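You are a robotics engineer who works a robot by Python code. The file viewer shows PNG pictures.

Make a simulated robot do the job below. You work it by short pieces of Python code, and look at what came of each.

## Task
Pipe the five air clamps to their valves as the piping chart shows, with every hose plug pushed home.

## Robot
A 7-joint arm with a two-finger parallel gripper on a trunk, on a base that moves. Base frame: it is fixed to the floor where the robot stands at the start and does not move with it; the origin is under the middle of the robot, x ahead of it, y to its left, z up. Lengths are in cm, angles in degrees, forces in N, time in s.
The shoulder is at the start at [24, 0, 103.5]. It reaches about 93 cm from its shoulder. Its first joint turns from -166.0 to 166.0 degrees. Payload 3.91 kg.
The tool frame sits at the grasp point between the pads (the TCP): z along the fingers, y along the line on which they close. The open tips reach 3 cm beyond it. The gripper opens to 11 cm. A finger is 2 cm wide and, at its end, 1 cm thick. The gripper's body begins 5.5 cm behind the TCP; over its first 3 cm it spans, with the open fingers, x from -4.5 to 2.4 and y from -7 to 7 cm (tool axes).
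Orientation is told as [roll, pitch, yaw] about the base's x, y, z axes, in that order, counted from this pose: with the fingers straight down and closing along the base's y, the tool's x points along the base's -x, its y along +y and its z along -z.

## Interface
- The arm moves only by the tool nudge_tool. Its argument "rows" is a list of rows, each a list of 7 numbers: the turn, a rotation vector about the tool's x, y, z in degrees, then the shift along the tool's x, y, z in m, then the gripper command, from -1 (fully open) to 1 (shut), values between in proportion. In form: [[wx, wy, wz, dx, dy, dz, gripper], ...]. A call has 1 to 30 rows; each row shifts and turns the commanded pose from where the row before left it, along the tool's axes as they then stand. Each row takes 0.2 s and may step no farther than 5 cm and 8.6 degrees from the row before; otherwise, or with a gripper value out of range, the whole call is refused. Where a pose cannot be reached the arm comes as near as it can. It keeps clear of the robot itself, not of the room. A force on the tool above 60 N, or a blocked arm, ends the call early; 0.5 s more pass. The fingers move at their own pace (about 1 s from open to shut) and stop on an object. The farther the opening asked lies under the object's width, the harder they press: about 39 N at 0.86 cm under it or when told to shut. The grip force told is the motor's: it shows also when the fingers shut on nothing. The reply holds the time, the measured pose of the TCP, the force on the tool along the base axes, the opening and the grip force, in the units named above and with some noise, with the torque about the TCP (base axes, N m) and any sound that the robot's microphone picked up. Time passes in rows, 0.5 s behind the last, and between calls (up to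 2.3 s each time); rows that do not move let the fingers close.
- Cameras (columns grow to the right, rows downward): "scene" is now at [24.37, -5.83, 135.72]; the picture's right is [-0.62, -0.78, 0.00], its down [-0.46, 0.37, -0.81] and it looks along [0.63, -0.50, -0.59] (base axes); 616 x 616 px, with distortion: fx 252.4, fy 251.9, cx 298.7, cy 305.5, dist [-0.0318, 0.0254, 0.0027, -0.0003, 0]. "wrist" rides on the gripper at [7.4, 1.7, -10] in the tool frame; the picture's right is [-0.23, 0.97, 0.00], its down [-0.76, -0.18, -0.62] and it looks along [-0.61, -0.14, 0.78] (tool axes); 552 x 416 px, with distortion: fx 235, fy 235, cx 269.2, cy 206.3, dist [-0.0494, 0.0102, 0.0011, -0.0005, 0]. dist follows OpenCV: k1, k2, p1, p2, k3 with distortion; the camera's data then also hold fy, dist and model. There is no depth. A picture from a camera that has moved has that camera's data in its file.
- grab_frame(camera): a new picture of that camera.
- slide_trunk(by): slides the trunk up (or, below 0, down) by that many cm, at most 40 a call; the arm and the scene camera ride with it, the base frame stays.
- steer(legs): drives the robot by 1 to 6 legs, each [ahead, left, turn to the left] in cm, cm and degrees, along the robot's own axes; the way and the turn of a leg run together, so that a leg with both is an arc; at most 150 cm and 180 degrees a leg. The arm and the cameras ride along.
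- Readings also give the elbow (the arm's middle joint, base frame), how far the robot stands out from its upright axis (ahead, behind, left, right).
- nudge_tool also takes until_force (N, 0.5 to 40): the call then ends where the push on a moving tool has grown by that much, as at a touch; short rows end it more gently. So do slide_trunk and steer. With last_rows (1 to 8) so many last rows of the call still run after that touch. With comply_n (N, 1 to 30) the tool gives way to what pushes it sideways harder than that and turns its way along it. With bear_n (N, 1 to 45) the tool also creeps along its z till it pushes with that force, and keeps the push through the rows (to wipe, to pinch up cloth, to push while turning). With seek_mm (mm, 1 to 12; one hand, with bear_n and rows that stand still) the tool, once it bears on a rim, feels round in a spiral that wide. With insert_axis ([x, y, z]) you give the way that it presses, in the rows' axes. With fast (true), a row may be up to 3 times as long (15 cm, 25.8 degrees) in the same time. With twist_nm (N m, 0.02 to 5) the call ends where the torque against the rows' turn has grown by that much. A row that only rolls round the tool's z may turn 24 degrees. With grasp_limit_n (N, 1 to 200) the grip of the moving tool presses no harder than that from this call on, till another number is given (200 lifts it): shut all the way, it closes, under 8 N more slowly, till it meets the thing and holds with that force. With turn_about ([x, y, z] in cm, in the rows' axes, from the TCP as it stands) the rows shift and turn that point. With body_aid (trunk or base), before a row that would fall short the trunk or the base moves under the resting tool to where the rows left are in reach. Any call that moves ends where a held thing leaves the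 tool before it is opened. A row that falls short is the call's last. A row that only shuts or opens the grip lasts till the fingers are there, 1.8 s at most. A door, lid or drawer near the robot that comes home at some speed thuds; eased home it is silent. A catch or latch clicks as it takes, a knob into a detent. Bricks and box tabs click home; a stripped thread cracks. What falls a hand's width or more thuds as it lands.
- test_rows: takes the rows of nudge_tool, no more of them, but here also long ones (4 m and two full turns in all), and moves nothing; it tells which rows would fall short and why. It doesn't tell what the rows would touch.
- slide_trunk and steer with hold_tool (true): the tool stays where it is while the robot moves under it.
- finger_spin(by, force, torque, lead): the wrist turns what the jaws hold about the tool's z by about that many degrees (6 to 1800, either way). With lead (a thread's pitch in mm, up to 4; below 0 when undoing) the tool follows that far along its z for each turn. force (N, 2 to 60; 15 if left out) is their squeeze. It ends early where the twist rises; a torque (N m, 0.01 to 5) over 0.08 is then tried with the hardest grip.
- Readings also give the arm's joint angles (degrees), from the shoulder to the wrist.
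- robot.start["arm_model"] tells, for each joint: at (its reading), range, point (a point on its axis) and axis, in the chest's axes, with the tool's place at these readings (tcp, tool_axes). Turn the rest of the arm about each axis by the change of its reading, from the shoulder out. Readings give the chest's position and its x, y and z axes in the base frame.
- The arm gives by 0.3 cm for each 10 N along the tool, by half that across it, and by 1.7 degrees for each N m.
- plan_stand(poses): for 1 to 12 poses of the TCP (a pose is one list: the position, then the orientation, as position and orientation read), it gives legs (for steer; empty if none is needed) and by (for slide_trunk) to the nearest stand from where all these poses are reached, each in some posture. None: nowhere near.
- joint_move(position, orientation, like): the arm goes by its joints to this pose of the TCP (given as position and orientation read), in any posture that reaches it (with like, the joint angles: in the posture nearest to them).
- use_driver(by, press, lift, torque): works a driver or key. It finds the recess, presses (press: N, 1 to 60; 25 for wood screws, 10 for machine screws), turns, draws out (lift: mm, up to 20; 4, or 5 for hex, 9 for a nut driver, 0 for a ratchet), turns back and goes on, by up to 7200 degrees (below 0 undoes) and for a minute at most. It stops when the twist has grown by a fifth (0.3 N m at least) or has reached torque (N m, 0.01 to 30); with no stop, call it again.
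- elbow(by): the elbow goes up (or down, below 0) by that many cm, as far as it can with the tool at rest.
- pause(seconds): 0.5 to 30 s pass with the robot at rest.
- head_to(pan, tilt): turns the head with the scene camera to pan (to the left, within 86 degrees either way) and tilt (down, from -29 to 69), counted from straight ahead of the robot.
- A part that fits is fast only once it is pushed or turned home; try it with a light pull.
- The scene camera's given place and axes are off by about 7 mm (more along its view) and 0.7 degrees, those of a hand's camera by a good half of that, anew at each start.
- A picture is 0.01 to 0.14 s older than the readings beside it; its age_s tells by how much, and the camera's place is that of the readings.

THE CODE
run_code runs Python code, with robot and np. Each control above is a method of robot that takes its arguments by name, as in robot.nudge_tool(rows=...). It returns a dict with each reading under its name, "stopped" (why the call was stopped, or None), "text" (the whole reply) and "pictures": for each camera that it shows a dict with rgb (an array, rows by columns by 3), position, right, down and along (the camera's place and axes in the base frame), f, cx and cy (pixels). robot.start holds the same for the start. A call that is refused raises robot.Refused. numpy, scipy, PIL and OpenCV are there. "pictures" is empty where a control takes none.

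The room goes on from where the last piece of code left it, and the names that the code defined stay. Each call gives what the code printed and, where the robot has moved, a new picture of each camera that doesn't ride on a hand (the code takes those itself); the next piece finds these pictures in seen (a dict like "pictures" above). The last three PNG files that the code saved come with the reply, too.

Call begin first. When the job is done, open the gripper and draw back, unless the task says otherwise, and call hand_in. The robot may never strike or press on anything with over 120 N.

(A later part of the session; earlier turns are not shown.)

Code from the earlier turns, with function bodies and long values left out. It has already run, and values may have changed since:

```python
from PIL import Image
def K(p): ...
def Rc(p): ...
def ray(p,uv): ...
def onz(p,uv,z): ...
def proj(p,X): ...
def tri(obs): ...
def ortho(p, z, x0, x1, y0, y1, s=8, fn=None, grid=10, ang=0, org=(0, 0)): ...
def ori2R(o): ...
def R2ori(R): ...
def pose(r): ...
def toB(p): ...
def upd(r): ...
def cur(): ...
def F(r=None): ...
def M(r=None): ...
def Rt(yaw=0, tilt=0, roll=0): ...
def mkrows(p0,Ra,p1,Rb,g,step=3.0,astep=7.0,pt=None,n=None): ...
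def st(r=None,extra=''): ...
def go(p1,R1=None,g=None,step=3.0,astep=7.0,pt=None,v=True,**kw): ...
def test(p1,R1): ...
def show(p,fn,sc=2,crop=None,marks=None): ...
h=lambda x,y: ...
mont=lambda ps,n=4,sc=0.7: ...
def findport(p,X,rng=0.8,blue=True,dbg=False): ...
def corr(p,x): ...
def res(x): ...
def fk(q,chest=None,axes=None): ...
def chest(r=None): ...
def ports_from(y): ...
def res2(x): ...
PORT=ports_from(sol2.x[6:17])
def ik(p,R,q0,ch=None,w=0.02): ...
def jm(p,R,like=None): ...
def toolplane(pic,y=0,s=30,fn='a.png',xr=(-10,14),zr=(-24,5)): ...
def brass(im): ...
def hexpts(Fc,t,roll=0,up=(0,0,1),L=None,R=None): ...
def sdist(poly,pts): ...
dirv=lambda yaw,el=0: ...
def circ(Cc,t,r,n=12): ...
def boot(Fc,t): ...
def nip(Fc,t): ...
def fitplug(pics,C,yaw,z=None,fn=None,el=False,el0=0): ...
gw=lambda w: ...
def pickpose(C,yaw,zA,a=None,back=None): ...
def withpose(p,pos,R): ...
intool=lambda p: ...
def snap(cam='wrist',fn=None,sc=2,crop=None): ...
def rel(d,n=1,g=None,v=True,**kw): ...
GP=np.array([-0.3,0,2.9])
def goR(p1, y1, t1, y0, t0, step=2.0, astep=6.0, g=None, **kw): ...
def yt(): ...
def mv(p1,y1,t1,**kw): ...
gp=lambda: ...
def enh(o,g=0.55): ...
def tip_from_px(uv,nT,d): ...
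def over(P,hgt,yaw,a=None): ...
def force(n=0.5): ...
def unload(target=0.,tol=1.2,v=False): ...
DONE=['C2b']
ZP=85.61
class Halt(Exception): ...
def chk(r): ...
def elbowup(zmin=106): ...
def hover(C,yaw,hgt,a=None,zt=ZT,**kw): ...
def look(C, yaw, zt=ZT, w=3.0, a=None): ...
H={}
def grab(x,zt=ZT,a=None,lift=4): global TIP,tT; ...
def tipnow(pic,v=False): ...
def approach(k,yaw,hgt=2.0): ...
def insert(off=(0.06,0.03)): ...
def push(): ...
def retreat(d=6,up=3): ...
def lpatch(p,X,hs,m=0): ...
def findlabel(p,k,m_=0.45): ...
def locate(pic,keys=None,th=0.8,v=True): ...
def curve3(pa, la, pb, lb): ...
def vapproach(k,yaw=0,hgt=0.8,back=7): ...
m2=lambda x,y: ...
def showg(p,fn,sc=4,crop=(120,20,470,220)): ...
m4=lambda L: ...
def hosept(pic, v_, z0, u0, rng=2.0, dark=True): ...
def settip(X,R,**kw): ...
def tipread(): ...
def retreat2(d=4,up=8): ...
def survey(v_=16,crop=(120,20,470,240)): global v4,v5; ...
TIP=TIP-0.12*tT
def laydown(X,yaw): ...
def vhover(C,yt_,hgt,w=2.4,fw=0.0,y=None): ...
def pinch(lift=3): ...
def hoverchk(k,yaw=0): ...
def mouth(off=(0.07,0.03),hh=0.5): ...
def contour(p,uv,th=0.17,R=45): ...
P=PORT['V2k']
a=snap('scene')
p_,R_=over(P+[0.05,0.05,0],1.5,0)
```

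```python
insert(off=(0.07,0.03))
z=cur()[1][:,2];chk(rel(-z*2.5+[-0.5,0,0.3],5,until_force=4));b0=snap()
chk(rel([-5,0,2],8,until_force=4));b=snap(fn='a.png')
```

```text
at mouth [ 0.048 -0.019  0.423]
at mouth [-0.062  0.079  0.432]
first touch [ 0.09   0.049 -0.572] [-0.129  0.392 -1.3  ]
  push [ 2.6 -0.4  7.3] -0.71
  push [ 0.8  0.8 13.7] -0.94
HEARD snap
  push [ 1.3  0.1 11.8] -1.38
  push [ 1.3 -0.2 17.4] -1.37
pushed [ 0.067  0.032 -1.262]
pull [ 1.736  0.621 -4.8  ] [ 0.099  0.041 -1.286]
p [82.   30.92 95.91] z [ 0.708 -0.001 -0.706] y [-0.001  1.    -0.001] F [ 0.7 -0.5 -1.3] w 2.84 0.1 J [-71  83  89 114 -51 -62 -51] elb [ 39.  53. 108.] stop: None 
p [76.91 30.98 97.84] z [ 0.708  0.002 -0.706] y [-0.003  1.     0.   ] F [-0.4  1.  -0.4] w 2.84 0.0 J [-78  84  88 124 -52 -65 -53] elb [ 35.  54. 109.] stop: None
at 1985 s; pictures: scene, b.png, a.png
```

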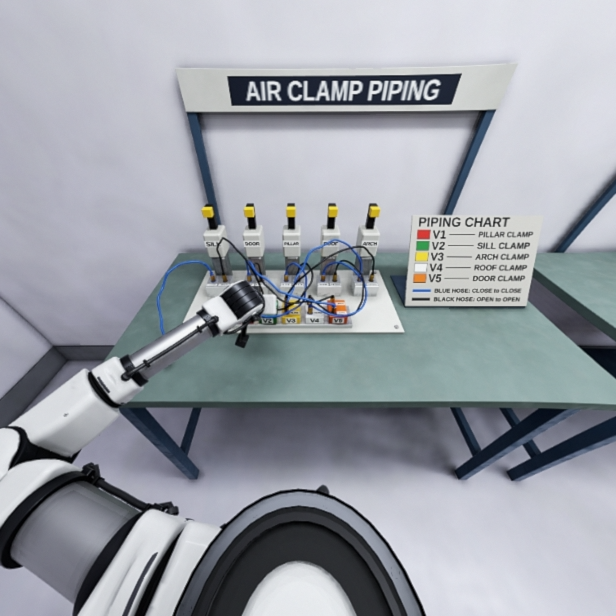

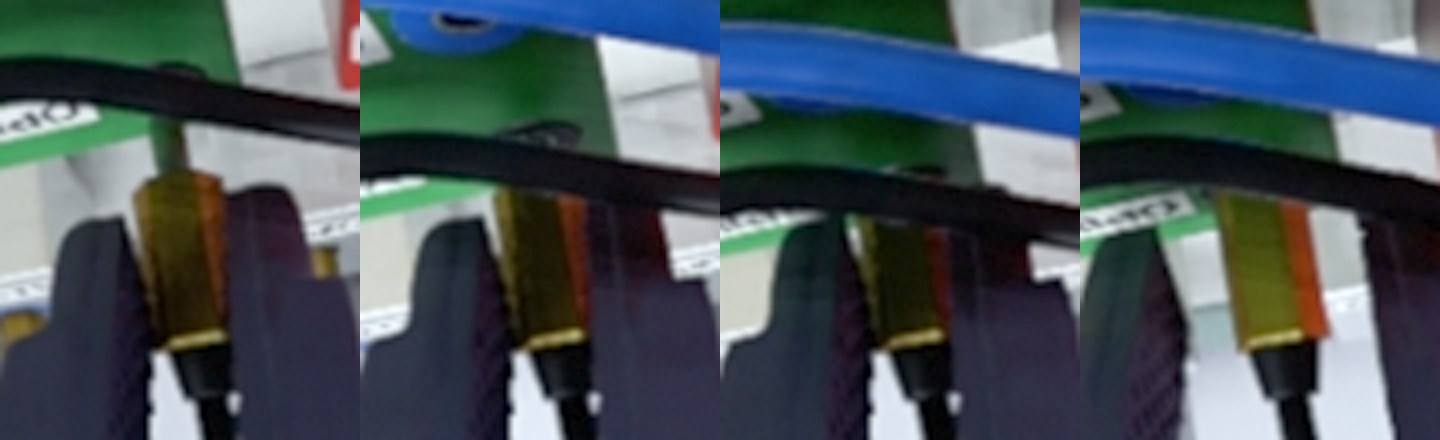

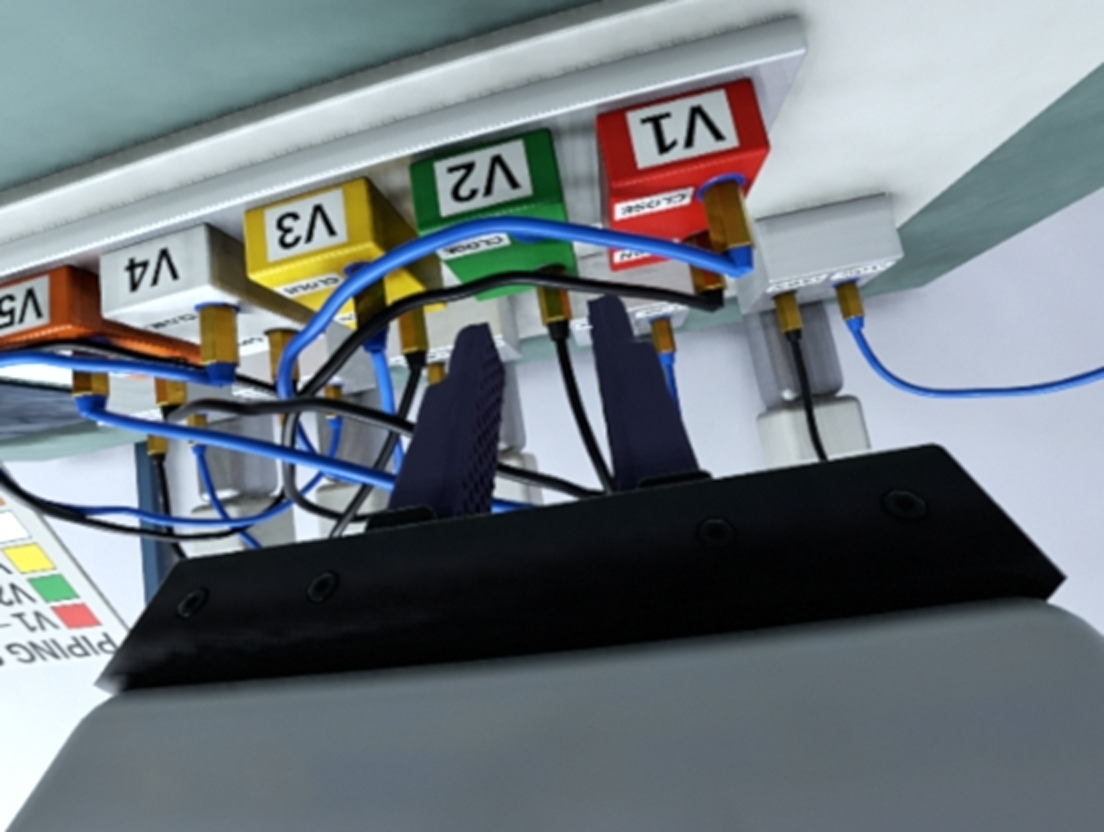

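```python
chk(rel([-3,0,4],6,until_force=4));chk(mv([72,31,108],0,20,until_force=5))
chk(mv([72,31,114],0,0,g=-1,until_force=5));chk(mv([80,31,114],0,0,until_force=5));upd(robot.pause(seconds=.5))
v4=snap();v4=withpose(v4,*locate(v4,keys=['V2b'],v=True))
chk(mv([72,31,113],0,10,until_force=5));chk(mv([72,31,101],0,40,until_force=5));upd(robot.pause(seconds=.5))
v5=snap();v5=withpose(v5,*locate(v5,keys=['V2b'],v=True))
showg(v4,'a.png',4,(120,20,470,260));showg(v5,'b.png',4,(120,20,470,260))
```

```text
p [ 74.08  31.01 102.01] z [ 0.708  0.002 -0.706] y [-0.003  1.     0.   ] F [ 0.4 -0.2 -0.2] w 2.84 0.0 J [-81  87  83 129 -58 -68 -53] elb [ 33.  55. 112.] stop: None 
p [ 70.61  30.99 110.48] z [ 0.345  0.002 -0.938] y [-0.001  1.     0.002] F [ 0.4  0.5 -0.3] w 2.84 0.0 J [-74 100  70 116 -94 -88 -43] elb [ 37.  53. 121.] stop: None err [-0.12 -0.01 -0.14]
p [ 71.88  30.86 116.85] z [-0.002  0.    -1.   ] y [ 0.005  1.    -0.   ] F [-0.3 -0.4  0.2] w 11.02 0.0 J [ -62  110   71   92 -111 -107  -36] elb [ 42.  48. 126.] stop: None err [ 0.18 -0.14 -0.05]
p [ 79.67  31.04 116.92] z [-0.003 -0.002 -1.   ] y [-0.002  1.    -0.002] F [ 0.4 -0.5 -0.2] w 11.02 0.0 J [ -50  110   77   74 -106 -108  -28] elb [ 48.  44. 126.] stop: None err [-0.03  0.04  0.02]
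locate  d [-0.01  0.03  0.1 ] [0. 0. 0.] maxres 0.0
p [ 71.15  31.18 115.94] z [ 0.179  0.002 -0.984] y [-0.004  1.     0.002] F [-1.   0.4  0. ] w 11.02 0.1 J [ -69  107   68  102 -106  -98  -39] elb [ 39.  50. 125.] stop: None err [-0.05  0.18  0.14]
p [ 69.75  30.95 103.09] z [ 0.636  0.005 -0.772] y [-0.001  1.     0.005] F [ 0.4 -0.5  0.4] w 11.02 0.0 J [-84  91  79 133 -68 -72 -52] elb [ 31.  56. 114.] stop: None err [-0.16 -0.05  0.06]
locate  d [ 0.06  0.02 -0.07] [0. 0. 0.] maxres 0.0
at 2009 s; pictures: scene, a.png, b.png
```

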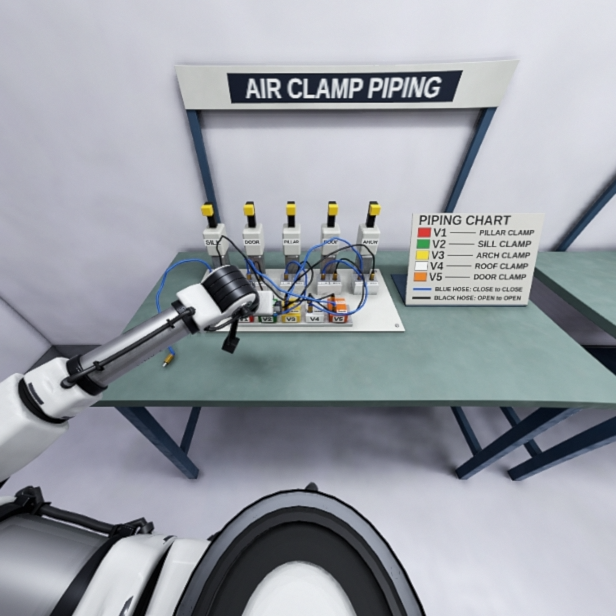

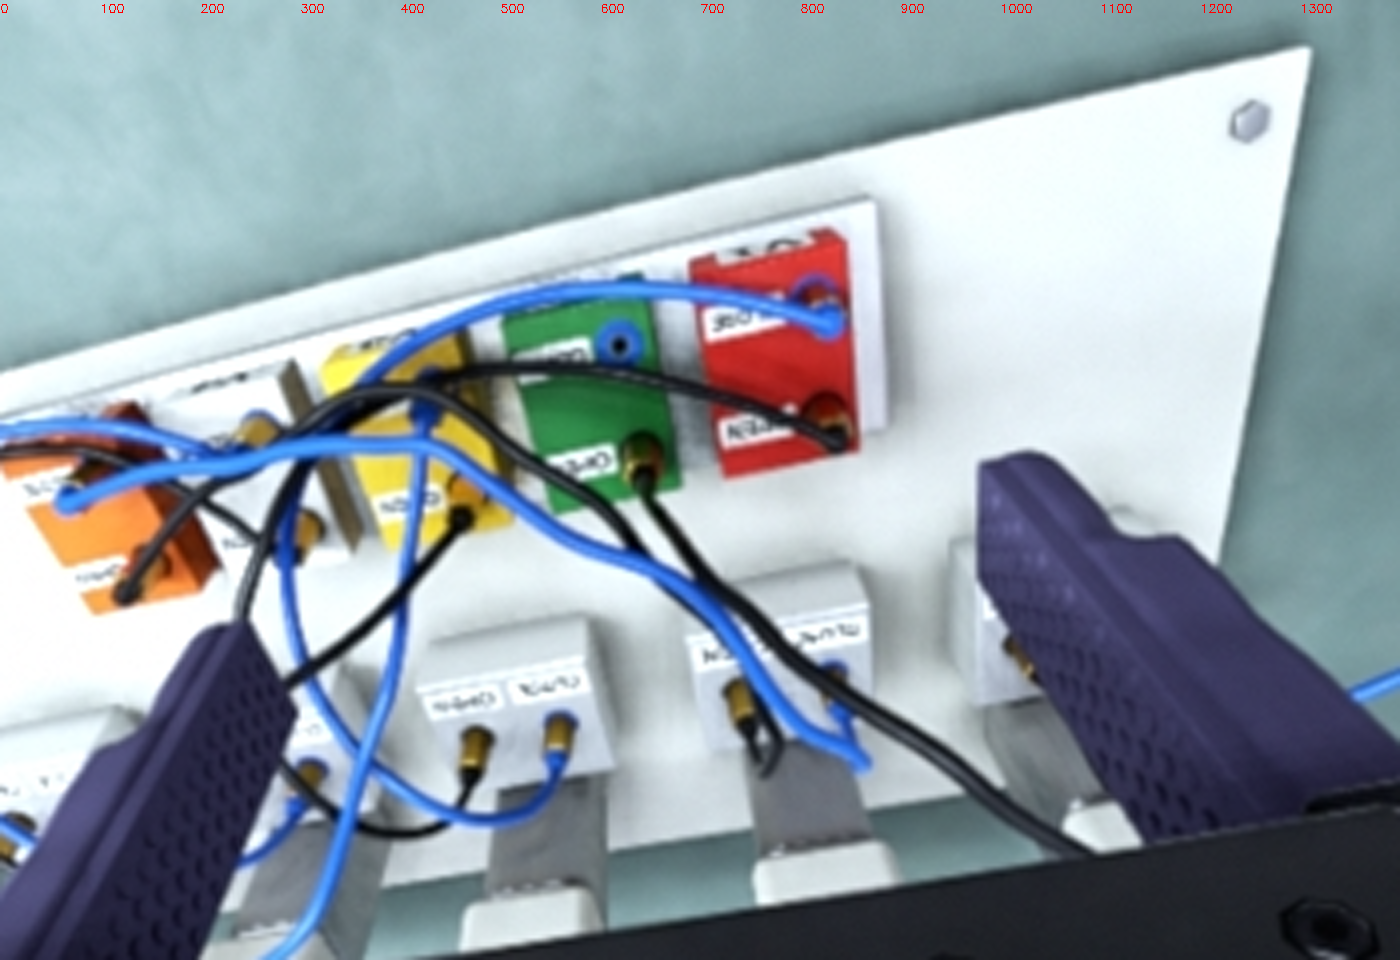

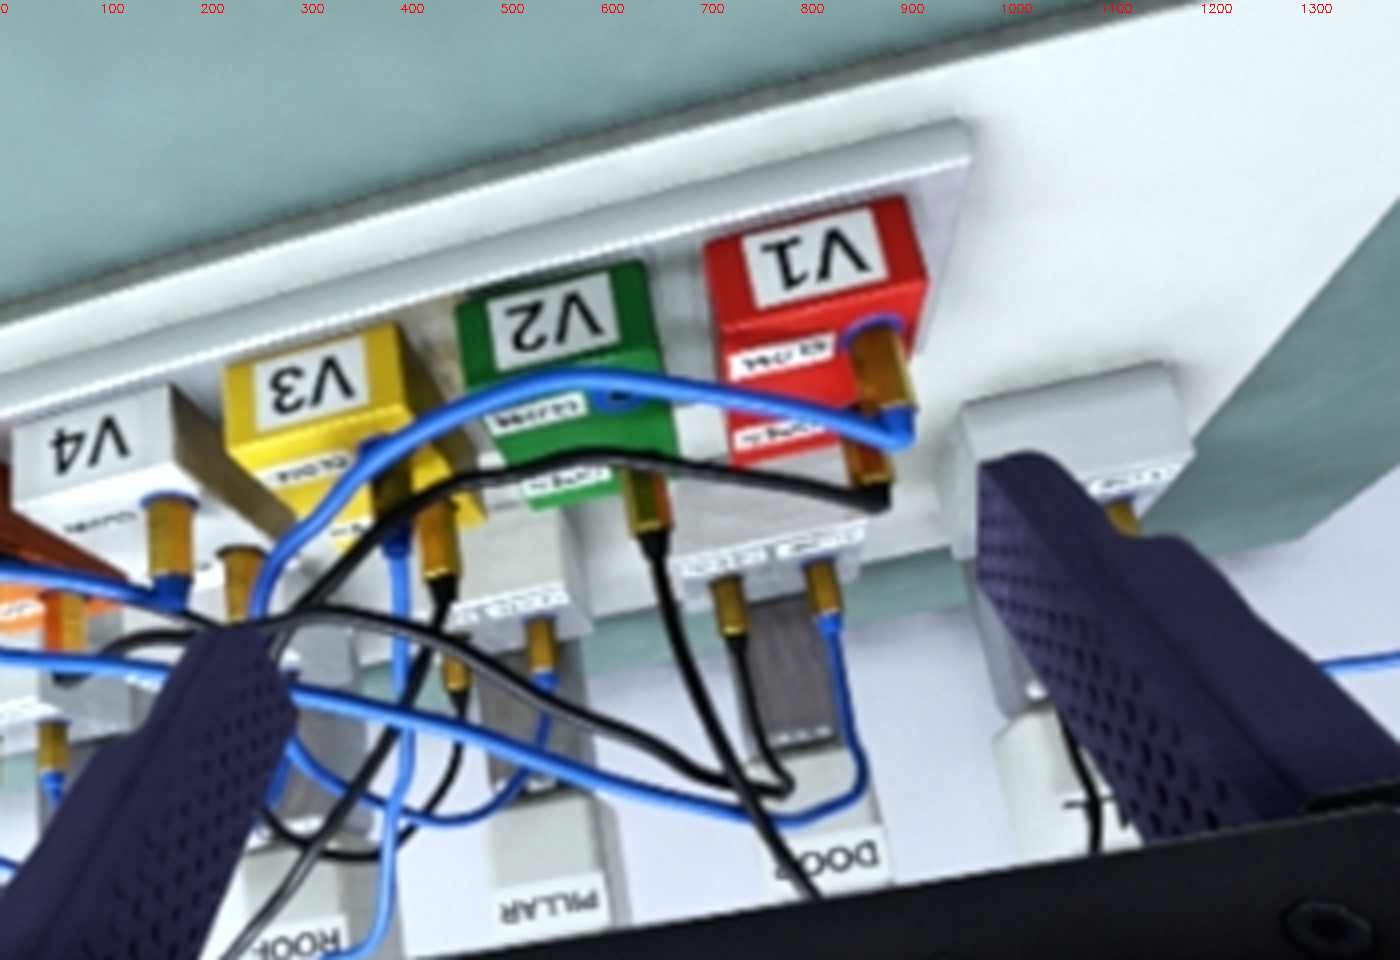

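```python
print('V1b');curve3(v4,m4([(720,298),(620,289),(540,294),(460,315)]),v5,m4([(890,438),(780,410),(680,388),(590,376),(520,387),(440,420),(370,460),(300,530)]))
print('V1k');curve3(v4,m4([(750,408),(680,386),(620,374),(540,367),(470,372)]),v5,m4([(880,500),(780,483),(690,467),(610,456),(540,465),(460,482),(400,515),(340,570)]))
print('V5k');curve3(v4,m4([(610,517),(540,470),(470,420),(400,388)]),v5,m4([(770,790),(700,768),(620,730),(540,695),(470,650),(400,623),(330,612)]))
print('V2k');curve3(v4,m4([(660,510),(700,570),(750,620),(820,690)]),v5,m4([(653,550),(662,600),(685,665),(715,740),(750,810),(810,890)]))
chk(mv([68,46,106],-10,15,g=gw(2.4),until_force=5));chk(mv([66,56,102],-25,0,until_force=5))
p1=snap();o=ortho(p1,85.6,56,82,44,72,25,'c.png',grid=5)
```

```text
V1b
(600.0, 189.0) [81.2 34.8 92.7] 0.2
(550.0, 184.5) [80.4 31.5 91.6] 0.2
(510.0, 187.0) [80.  28.7 91.3] 0.2
(470.0, 197.5) [79.9 25.9 91.9] 0.5
V1k
(615.0, 244.0) [85.  35.2 93.2] 0.3
(580.0, 233.0) [83.8 32.9 92.8] 0.2
(550.0, 227.0) [83.1 30.9 92.3] 0.2
(510.0, 223.5) [82.1 28.2 92.4] 0.2
(475.0, 226.0) [81.6 25.8 92.8] 0.0
V5k
(545.0, 298.5) [ 84.6  30.2 100.6] 0.2
(510.0, 275.0) [83.1 28.3 99.5] 0.2
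(475.0, 250.0) [81.6 26.4 98.1] 0.0
(440.0, 234.0) [80.5 24.3 96.9] 0.0
V2k
(570.0, 295.0) [85.6 31.6 98.8] 0.0
(590.0, 325.0) [ 85.9  32.5 102.6] 0.0
(615.0, 350.0) [ 86.5  33.6 104.8] 0.2
(650.0, 385.0) [ 88.9  34.6 105.3] 11.9
p [ 67.19  46.09 108.62] z [ 0.257 -0.051 -0.965] y [ 0.181  0.983 -0.003] F [-0.1 -0.1  1.2] w 2.44 0.0 J [ -89   98   72  105 -101  -90   -9] elb [ 28.  56. 118.] stop: None err [ 0.22 -0.09 -0.1 ]
p [ 65.72  56.15 104.74] z [ 0.002 -0.005 -1.   ] y [ 0.418  0.908 -0.003] F [-0.7 -0.4 -0.9] w 2.44 0.1 J [ -85   98   80   88  -98 -100   20] elb [ 30.  55. 118.] stop: None err [-0.01  0.02 -0.16]
at 2021 s; pictures: scene, c.png
```

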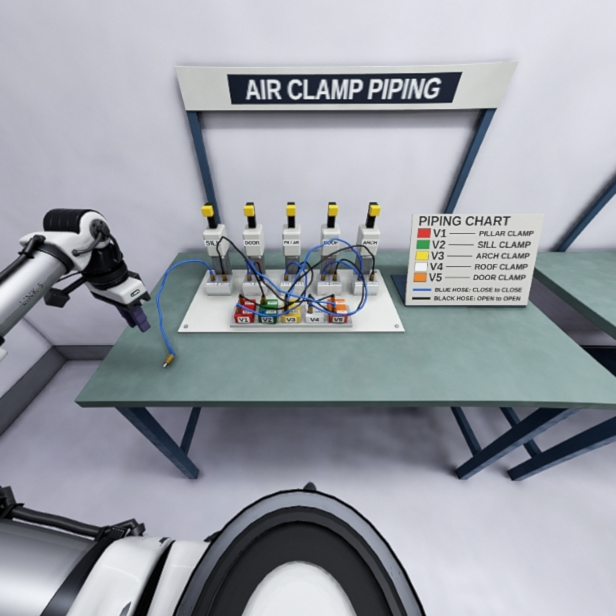

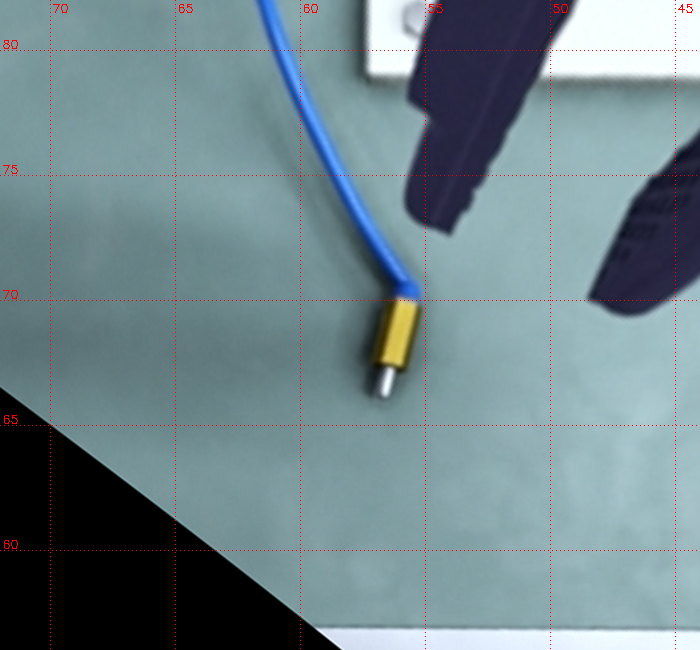

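```python
x,rms=fitplug([p1],np.array([68.6,56.1,ZP]),167,z=ZP);print(x,rms)
vhover(x[:3],x[3],4,w=2.3,fw=0.4);p1=snap();x,rms=fitplug([p1],x[:3],x[3],z=ZP);print(x,rms)
vhover(x[:3],x[3],1.7,w=2.3,fw=0.4);pinch(1.5)
laydown([64,46],58)
p1=snap(fn='a.png');x,rms=fitplug([p1],np.array([64.3,46.4,ZP]),238,z=ZP);print(x,rms)
x=look(x[:3],x[3],w=2.4);grab(x)
```

```text
[ 68.665  56.153  85.61  165.31    0.585   0.258   0.   ] 0.2
p [68.24 56.25 92.  ] z [-0.008  0.006 -1.   ] y [0.261 0.965 0.003] F [ 0.3 -0.4 -0.1] w 2.34 0.0 J [-82  89  90  87 -89 -91  10] elb [ 32.  55. 112.] stop: None err [-0.02  0.06  0.  ]
[ 68.729  56.242  85.61  166.223   1.178   1.117   0.   ] 0.4
p [68.24 56.22 89.65] z [ 0.    -0.005 -1.   ] y [ 0.233  0.972 -0.005] F [-0.4 -0.7 -0.1] w 2.34 0.0 J [-82  87  90  87 -87 -89  10] elb [ 32.  56. 111.] stop: None err [-0.09 -0.05 -0.05]
touch 84.91 True
p [68.27 56.22 89.48] z [ 0.001 -0.004 -1.   ] y [ 0.233  0.972 -0.003] F [0.4 0.9 0. ] w 1.36 38.7 J [-82  86  90  87 -87 -90  10] elb [ 32.  55. 111.] stop: None 
p [63.85 45.8  89.23] z [ 0.009  0.005 -1.   ] y [-0.85   0.527 -0.005] F [-0.2  0.3  0. ] w 1.36 38.7 J [-88  84  90 110 -84 -92 -80] elb [ 29.  56. 109.] stop: None err [0.01 0.05 0.04]
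down 85.14 True
[ 64.104  46.116  85.61  237.736   0.694   0.199  -0.   ] 0.21
p [65.12 47.77 94.71] z [-0.378 -0.601 -0.705] y [-0.846  0.533 -0.001] F [-0.4  0.  -0.5] w 2.44 0.0 J [ -74   87   94   69 -127 -111  -59] elb [ 37.  54. 112.] stop: None err [-0.    0.03 -0.12]
fit1 [ 64.     46.165  85.61  238.274   1.075   0.297  -0.   ] 0.29
p [64.92 47.86 90.4 ] z [-0.371 -0.602 -0.707] y [-0.852  0.524  0.001] F [ 0.3 -0.1  0.3] w 2.44 0.0 J [ -74   87   98   69 -127 -108  -56] elb [ 37.  54. 111.] stop: None err [-0.08  0.06  0.07]
fit2 [ 64.007  46.094  85.61  238.601   1.465   0.304  -0.   ] 0.22
touch A [64.223 46.492 85.052] True
in tool [0.707 0.074 3.844] [ 0.707 -0.001  0.707] roll 1.0 0.34
p [65.   47.57 91.8 ] z [-0.371 -0.602 -0.707] y [-0.852  0.524  0.001] F [-0.1  1.5 -1.5] w 1.35 39.0 J [ -74   87   97   69 -126 -109  -58] elb [ 37.  54. 111.] stop: None
at 2054 s; pictures: scene, a.png, b.png
```

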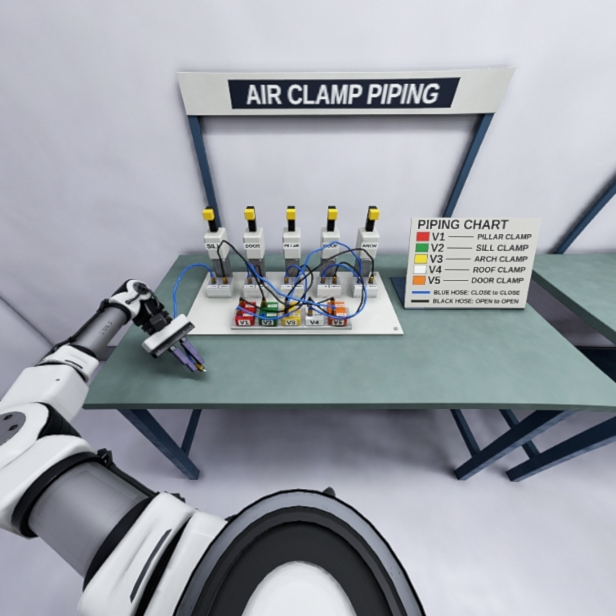

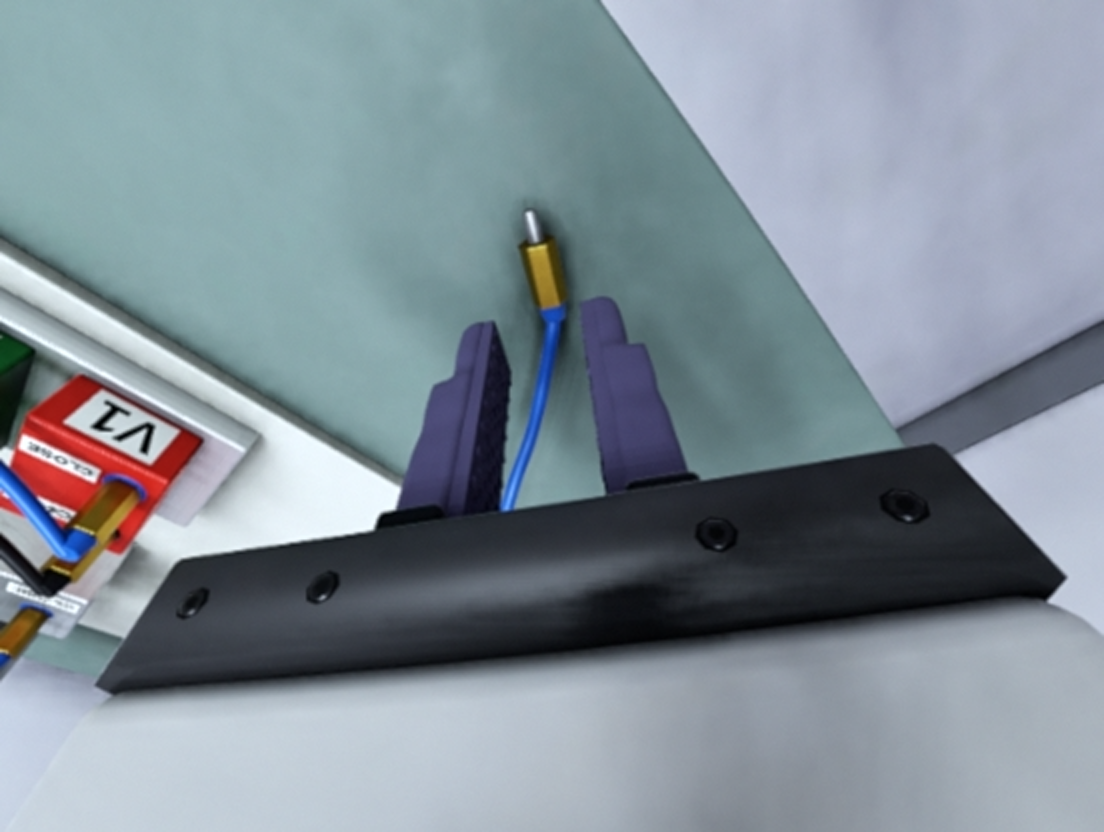

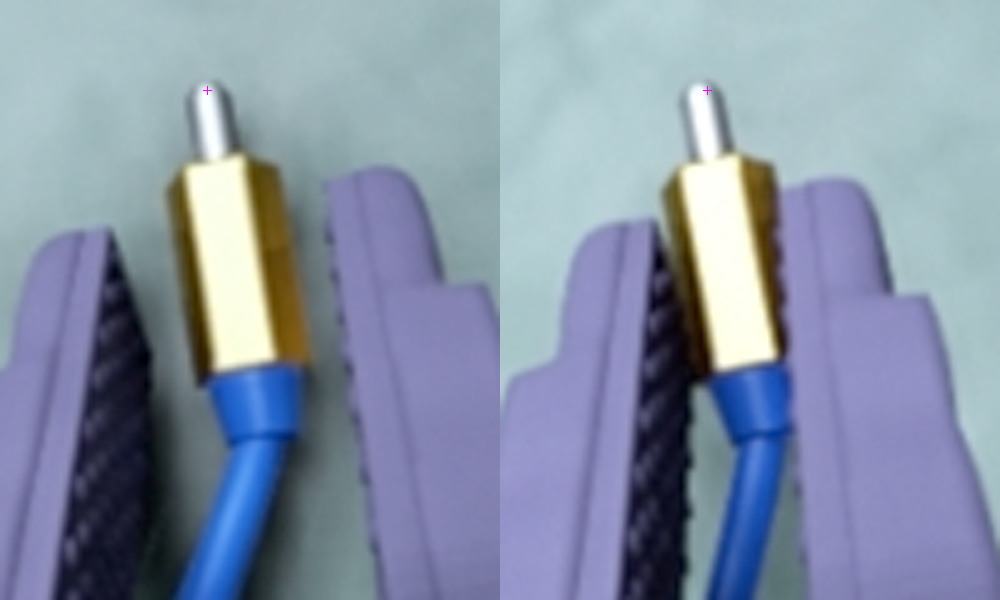

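```python
chk(mv([67,43,98],25,-5,step=1.5,until_force=5))
chk(mv([73,35,99],0,33,step=1.5,until_force=5))
P=PORT['V2b'];p_,R_=over(P+[-6,0,0],3.0,0)
chk(mv(p_+R_@GP,0,45,step=1.0,until_force=5));elbowup()
p_,R_=over(P+[-0.7,0,0],2.2,0);chk(go(p_,R_,step=0.5,until_force=5));hoverchk('V2b')
a=snap('scene');show(a,'c.png',4,(140,210,340,370))
```

```text
p [ 66.96  43.15 100.84] z [-0.077 -0.036 -0.996] y [-0.426  0.905 -0.   ] F [ 0.3 -0.8  0.5] w 1.35 38.9 J [ -79  102   89  101 -106  -92  -47] elb [ 34.  54. 122.] stop: None err [-0.    0.17 -0.08]
p [ 71.21  34.68 101.55] z [ 0.542 -0.007 -0.841] y [ 0.006  1.    -0.004] F [-0.6  0.2  0. ] w 1.34 39.1 J [-85  97  86 125 -76 -65 -45] elb [ 30.  56. 118.] stop: None err [ 0.04 -0.32  0.28]
p [74.22 31.23 98.07] z [ 0.711  0.003 -0.703] y [-0.002  1.     0.002] F [ 0.8 -0.1 -0.3] w 1.34 38.8 J [-82  88  93 129 -50 -61 -58] elb [ 33.  55. 114.] stop: None err [ 0.08  0.25 -0.11]
p [79.49 30.95 97.13] z [ 0.707  0.006 -0.707] y [-0.005  1.     0.004] F [ 0.2 -0.2 -0.1] w 1.34 38.7 J [-74  87  94 119 -49 -59 -56] elb [ 37.  54. 113.] stop: None err [ 0.04 -0.04 -0.25] 0.38
locate LV1b:0.85 LV2b:0.81 d [-0.01  0.04  0.15] [-0.01 -0.03  0.01] maxres 0.1
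tip [-0.666  0.028  2.098] F [ 0.244 -0.201 -0.1  ]
at 2068 s; pictures: scene, b.png, a.png, c.png
```

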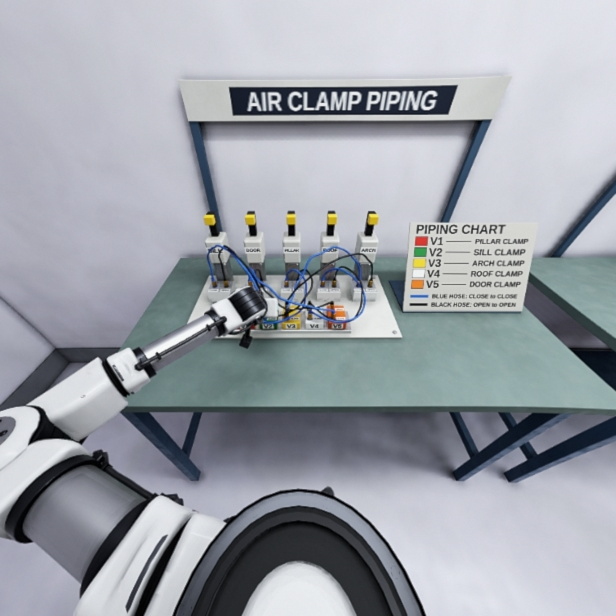

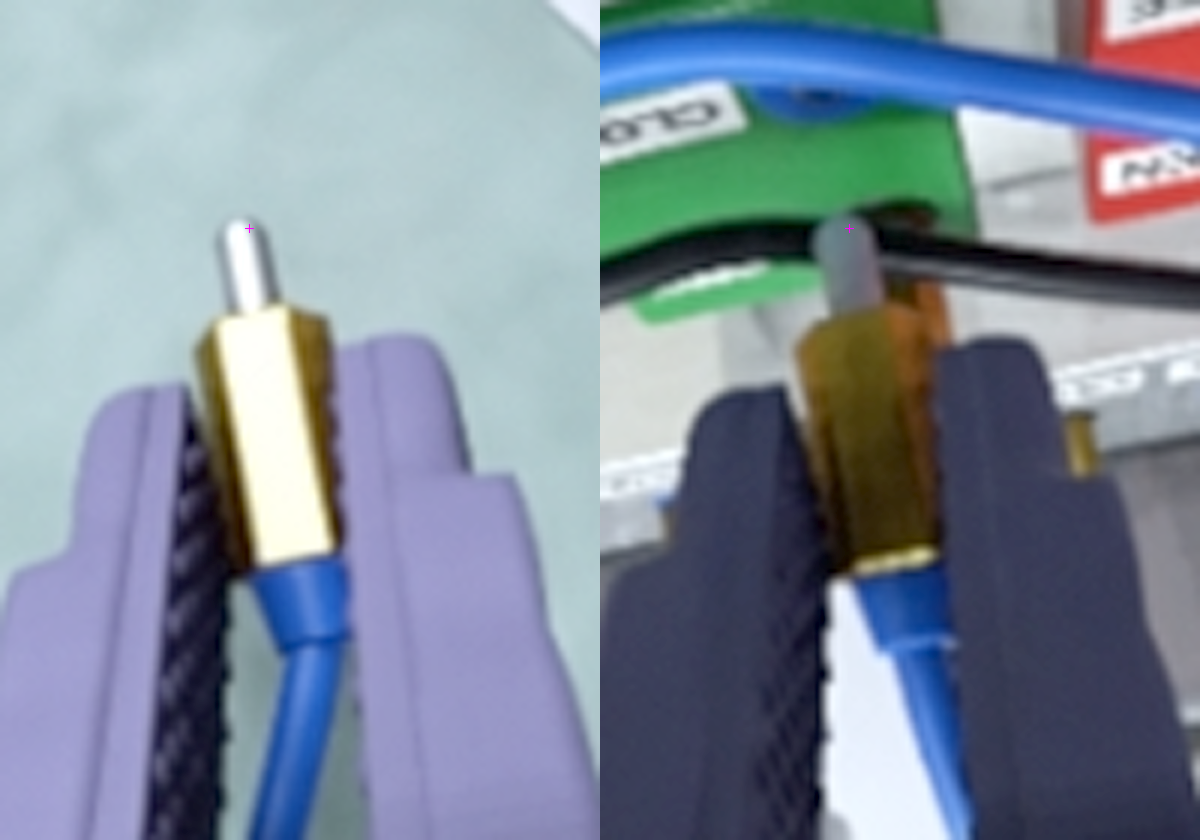

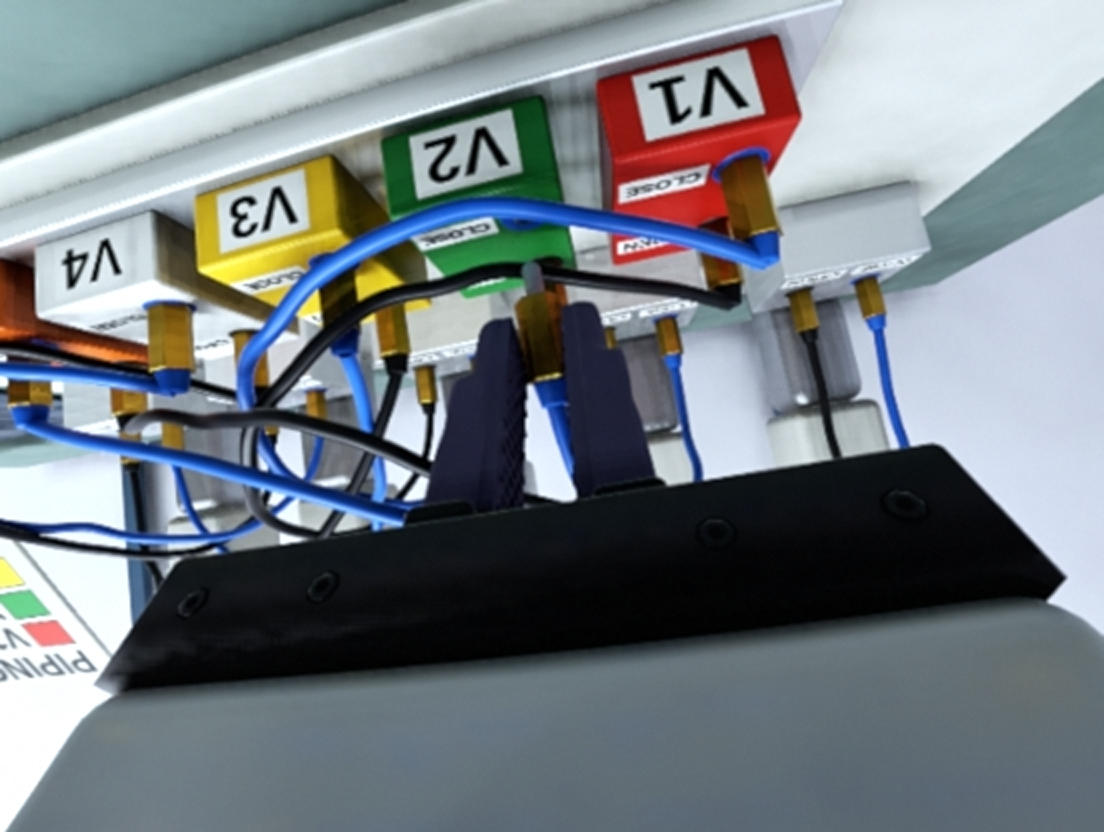

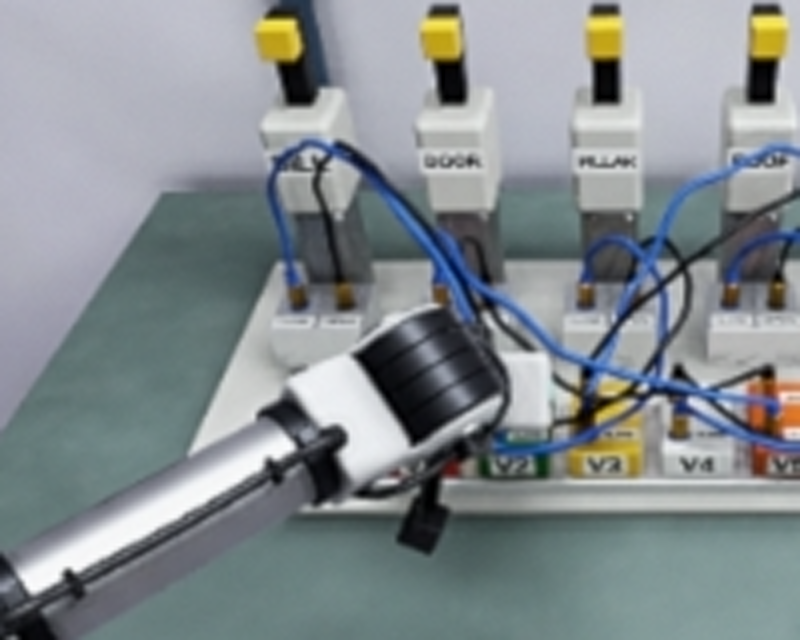

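```python
TIP=TIP+np.array([0,-0.06,0]);e=H['e']+np.array([0,-0.06,0])
chk(rel([0,0.03-e[1],0.25-e[2]],8,until_force=3));b0=snap();e=tipnow(b0,True)-P;print(e,tipread()-P)
chk(rel([0.05-e[0],0.03-e[1],0.2-e[2]],5,until_force=3));b1=snap(fn='a.png');e=tipnow(b1,True)-P;print(e,tipread()-P)
Image.fromarray(np.hstack([enh(show(q,None,6,(210,95,330,215),marks=np.vstack([proj(intool(q),TIP),proj(q,P)])),.7) for q in(b0,b1)])).save('b.png')
```

```text
p [79.39 31.09 95.39] z [ 0.702  0.005 -0.712] y [-0.004  1.     0.002] F [ 0.3 -0.1 -0.5] w 1.34 39.3 J [-74  85  95 119 -47 -58 -56] elb [ 37.  54. 112.] stop: None 
locate LV1b:0.78 d [ 0.03 -0.01  0.14] [ 0.01 -0.02 -0.01] maxres 0.1
[-0.743  0.051  0.331] [-0.779  0.062  0.192]
p [80.16 31.02 95.31] z [ 0.702  0.005 -0.712] y [-0.004  1.     0.002] F [-0.  -0.5 -0.5] w 1.34 39.1 J [-73  85  95 117 -47 -58 -55] elb [ 37.  54. 112.] stop: None 
locate LV1b:0.78 d [0.02 0.06 0.07] [ 0.01 -0.01 -0.01] maxres 0.0
[0.006 0.052 0.183] [-0.012 -0.01   0.112]
at 2072 s; pictures: scene, a.png, b.png
```

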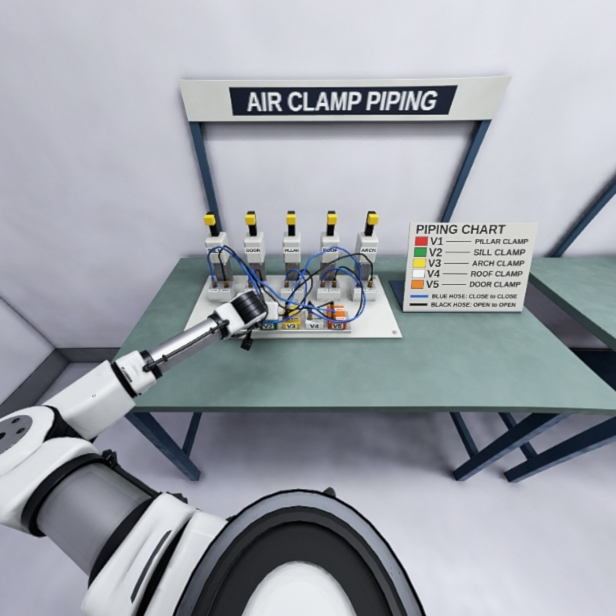

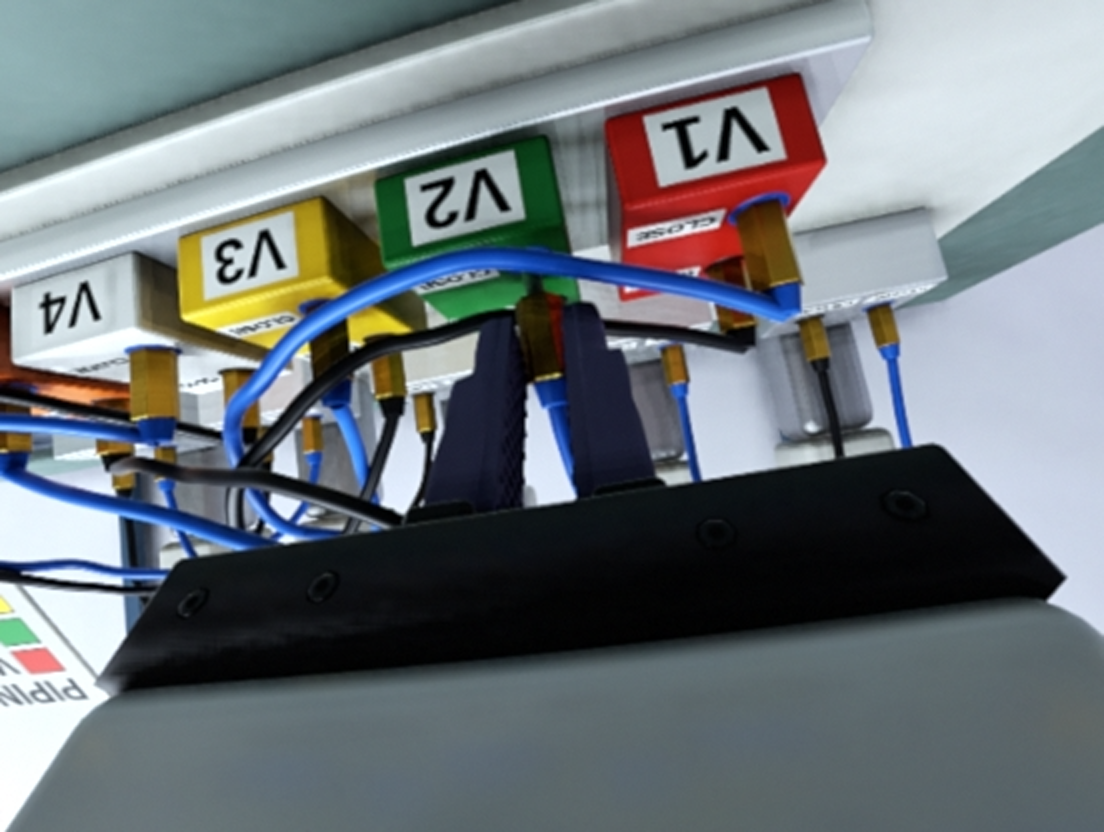

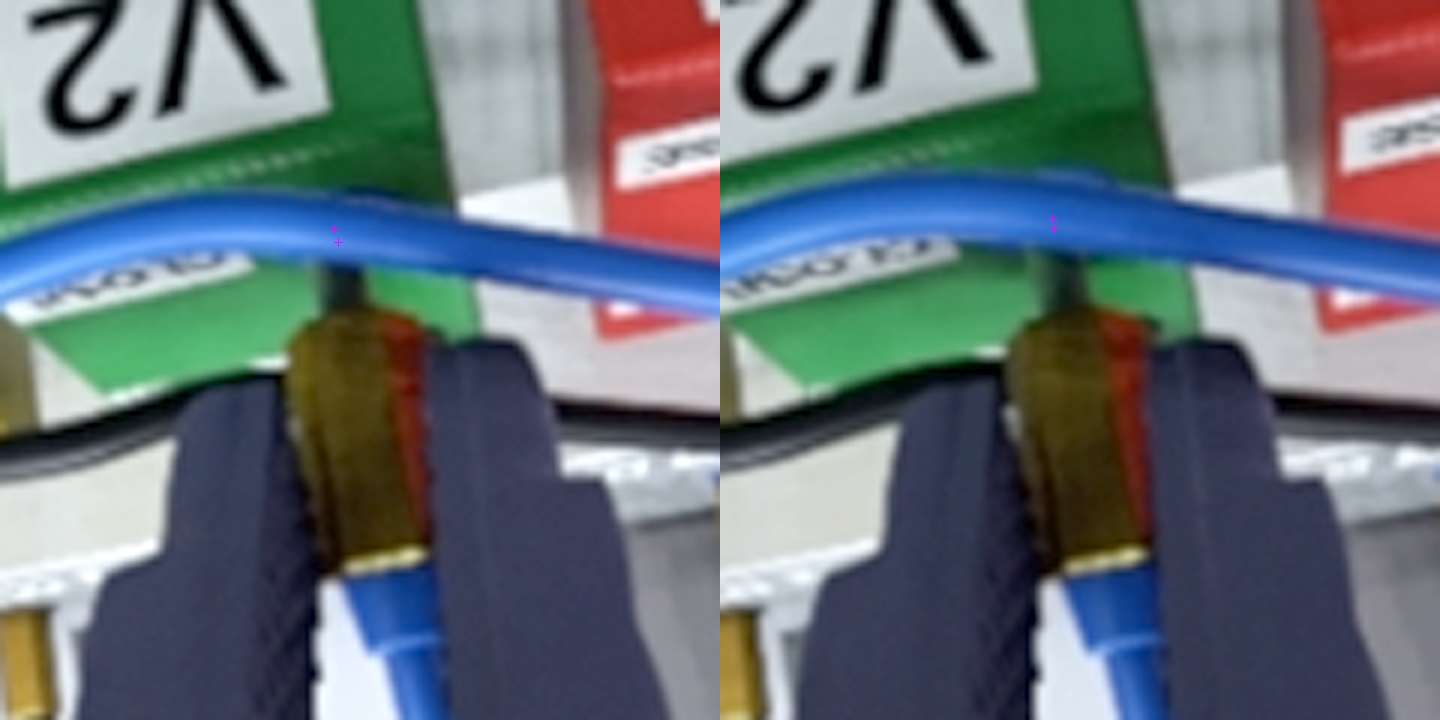

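```python
rel([0.07,0,0],1,v=False)
r=rel([0,0,-1.4],14,until_force=5,v=False);b2=snap(fn='a.png');e=tipnow(b2,True)-P;print('first touch',e,tipread()-P,F())
H['b']=[b1,b2];Image.fromarray(enh(show(b2,None,6,(200,95,340,215)),.7)).save('b.png')
```

```text
locate LV1b:0.78 d [ 0.04 -0.09  0.02] [-0.   -0.01 -0.01] maxres 0.0
first touch [ 0.08  -0.002 -0.517] [ 0.042  0.092 -0.536] [-0.815 -0.395 -2.4  ]
at 2075 s; pictures: scene, a.png, b.png
```

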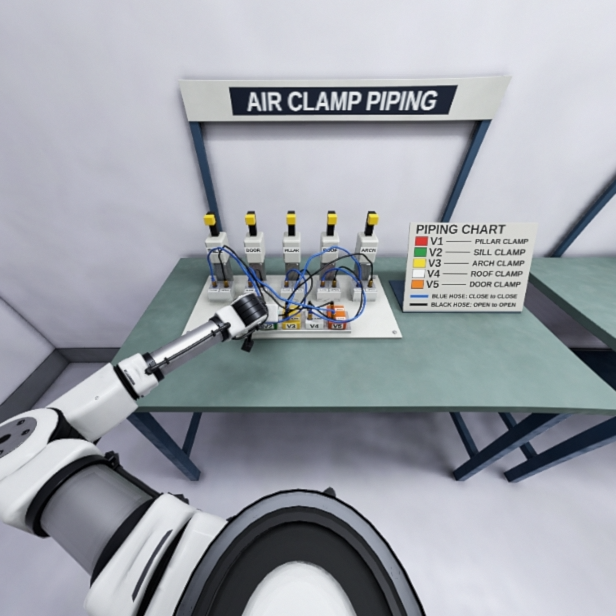

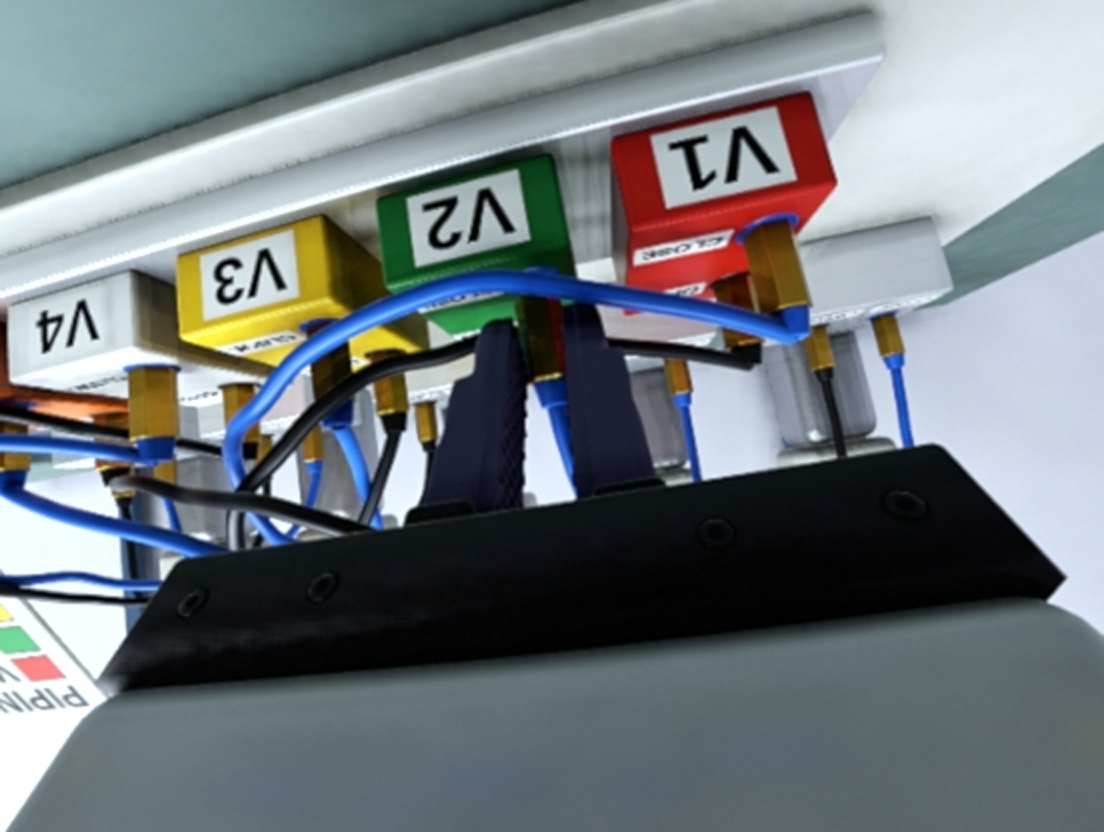

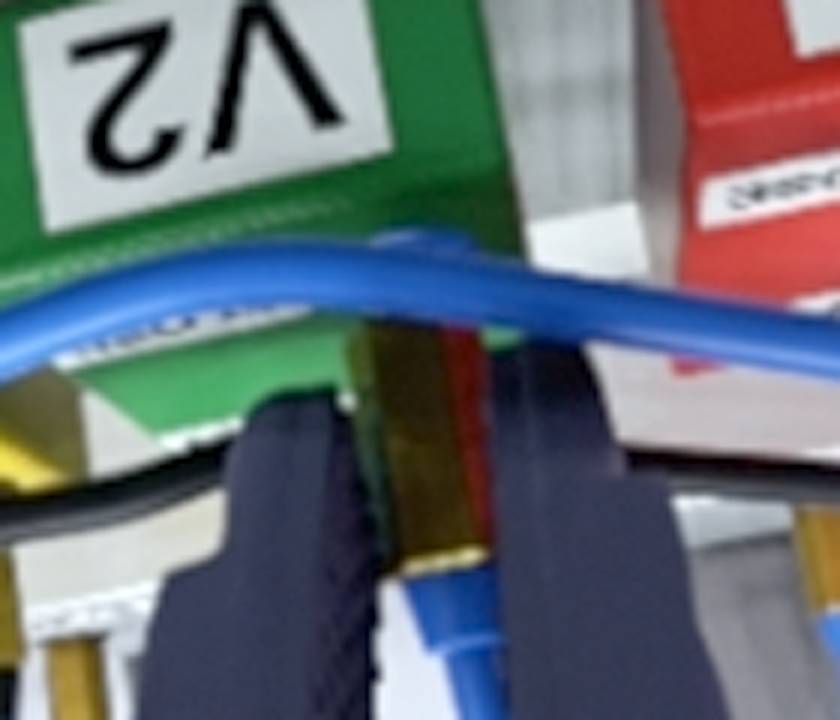

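```python
push()
Image.fromarray(np.hstack([enh(show(b,None,4,(225,105,315,215)),.7) for b in H['b']])).save('b.png')
z=cur()[1][:,2];chk(rel(-z*2.5+[0,0,0.6],5,until_force=4))
chk(rel([-4,0,3],8,until_force=4));b=snap(fn='a.png');print(DONE,len(DONE))
```

```text
push [ 0.2 -0.7  6.2] -0.83
  push [-0.4 -1.9 13.6] -0.87
HEARD snap
  push [ 0.1  0.3 10.9] -1.29
  push [ 0.6 -0.2 18.4] -1.29
pushed [ 0.064  0.007 -1.312]
pull [-0.743  0.241 -4.1  ] [ 0.085  0.083 -1.249]
p [78.35 31.   96.21] z [ 0.706  0.002 -0.708] y [-0.001  1.     0.001] F [ 0.5 -0.   0.3] w 2.81 0.0 J [-76  84  95 121 -47 -59 -56] elb [ 36.  54. 112.] stop: None 
p [74.47 31.   99.22] z [ 0.705  0.005 -0.71 ] y [-0.004  1.     0.004] F [-0.7 -0.1 -0.5] w 2.81 0.1 J [-81  88  91 129 -51 -62 -57] elb [ 33.  55. 114.] stop: None 
['C2b', 'C2k', 'C4k', 'C4b', 'C3k', 'C3b', 'V1k', 'V1b', 'V4k', 'V5k', 'V5b', 'V4b', 'C5k', 'C5b', 'V3k', 'V3b', 'C1k', 'C1b', 'V2k', 'V2b'] 20
at 2091 s; pictures: scene, b.png, a.png
```

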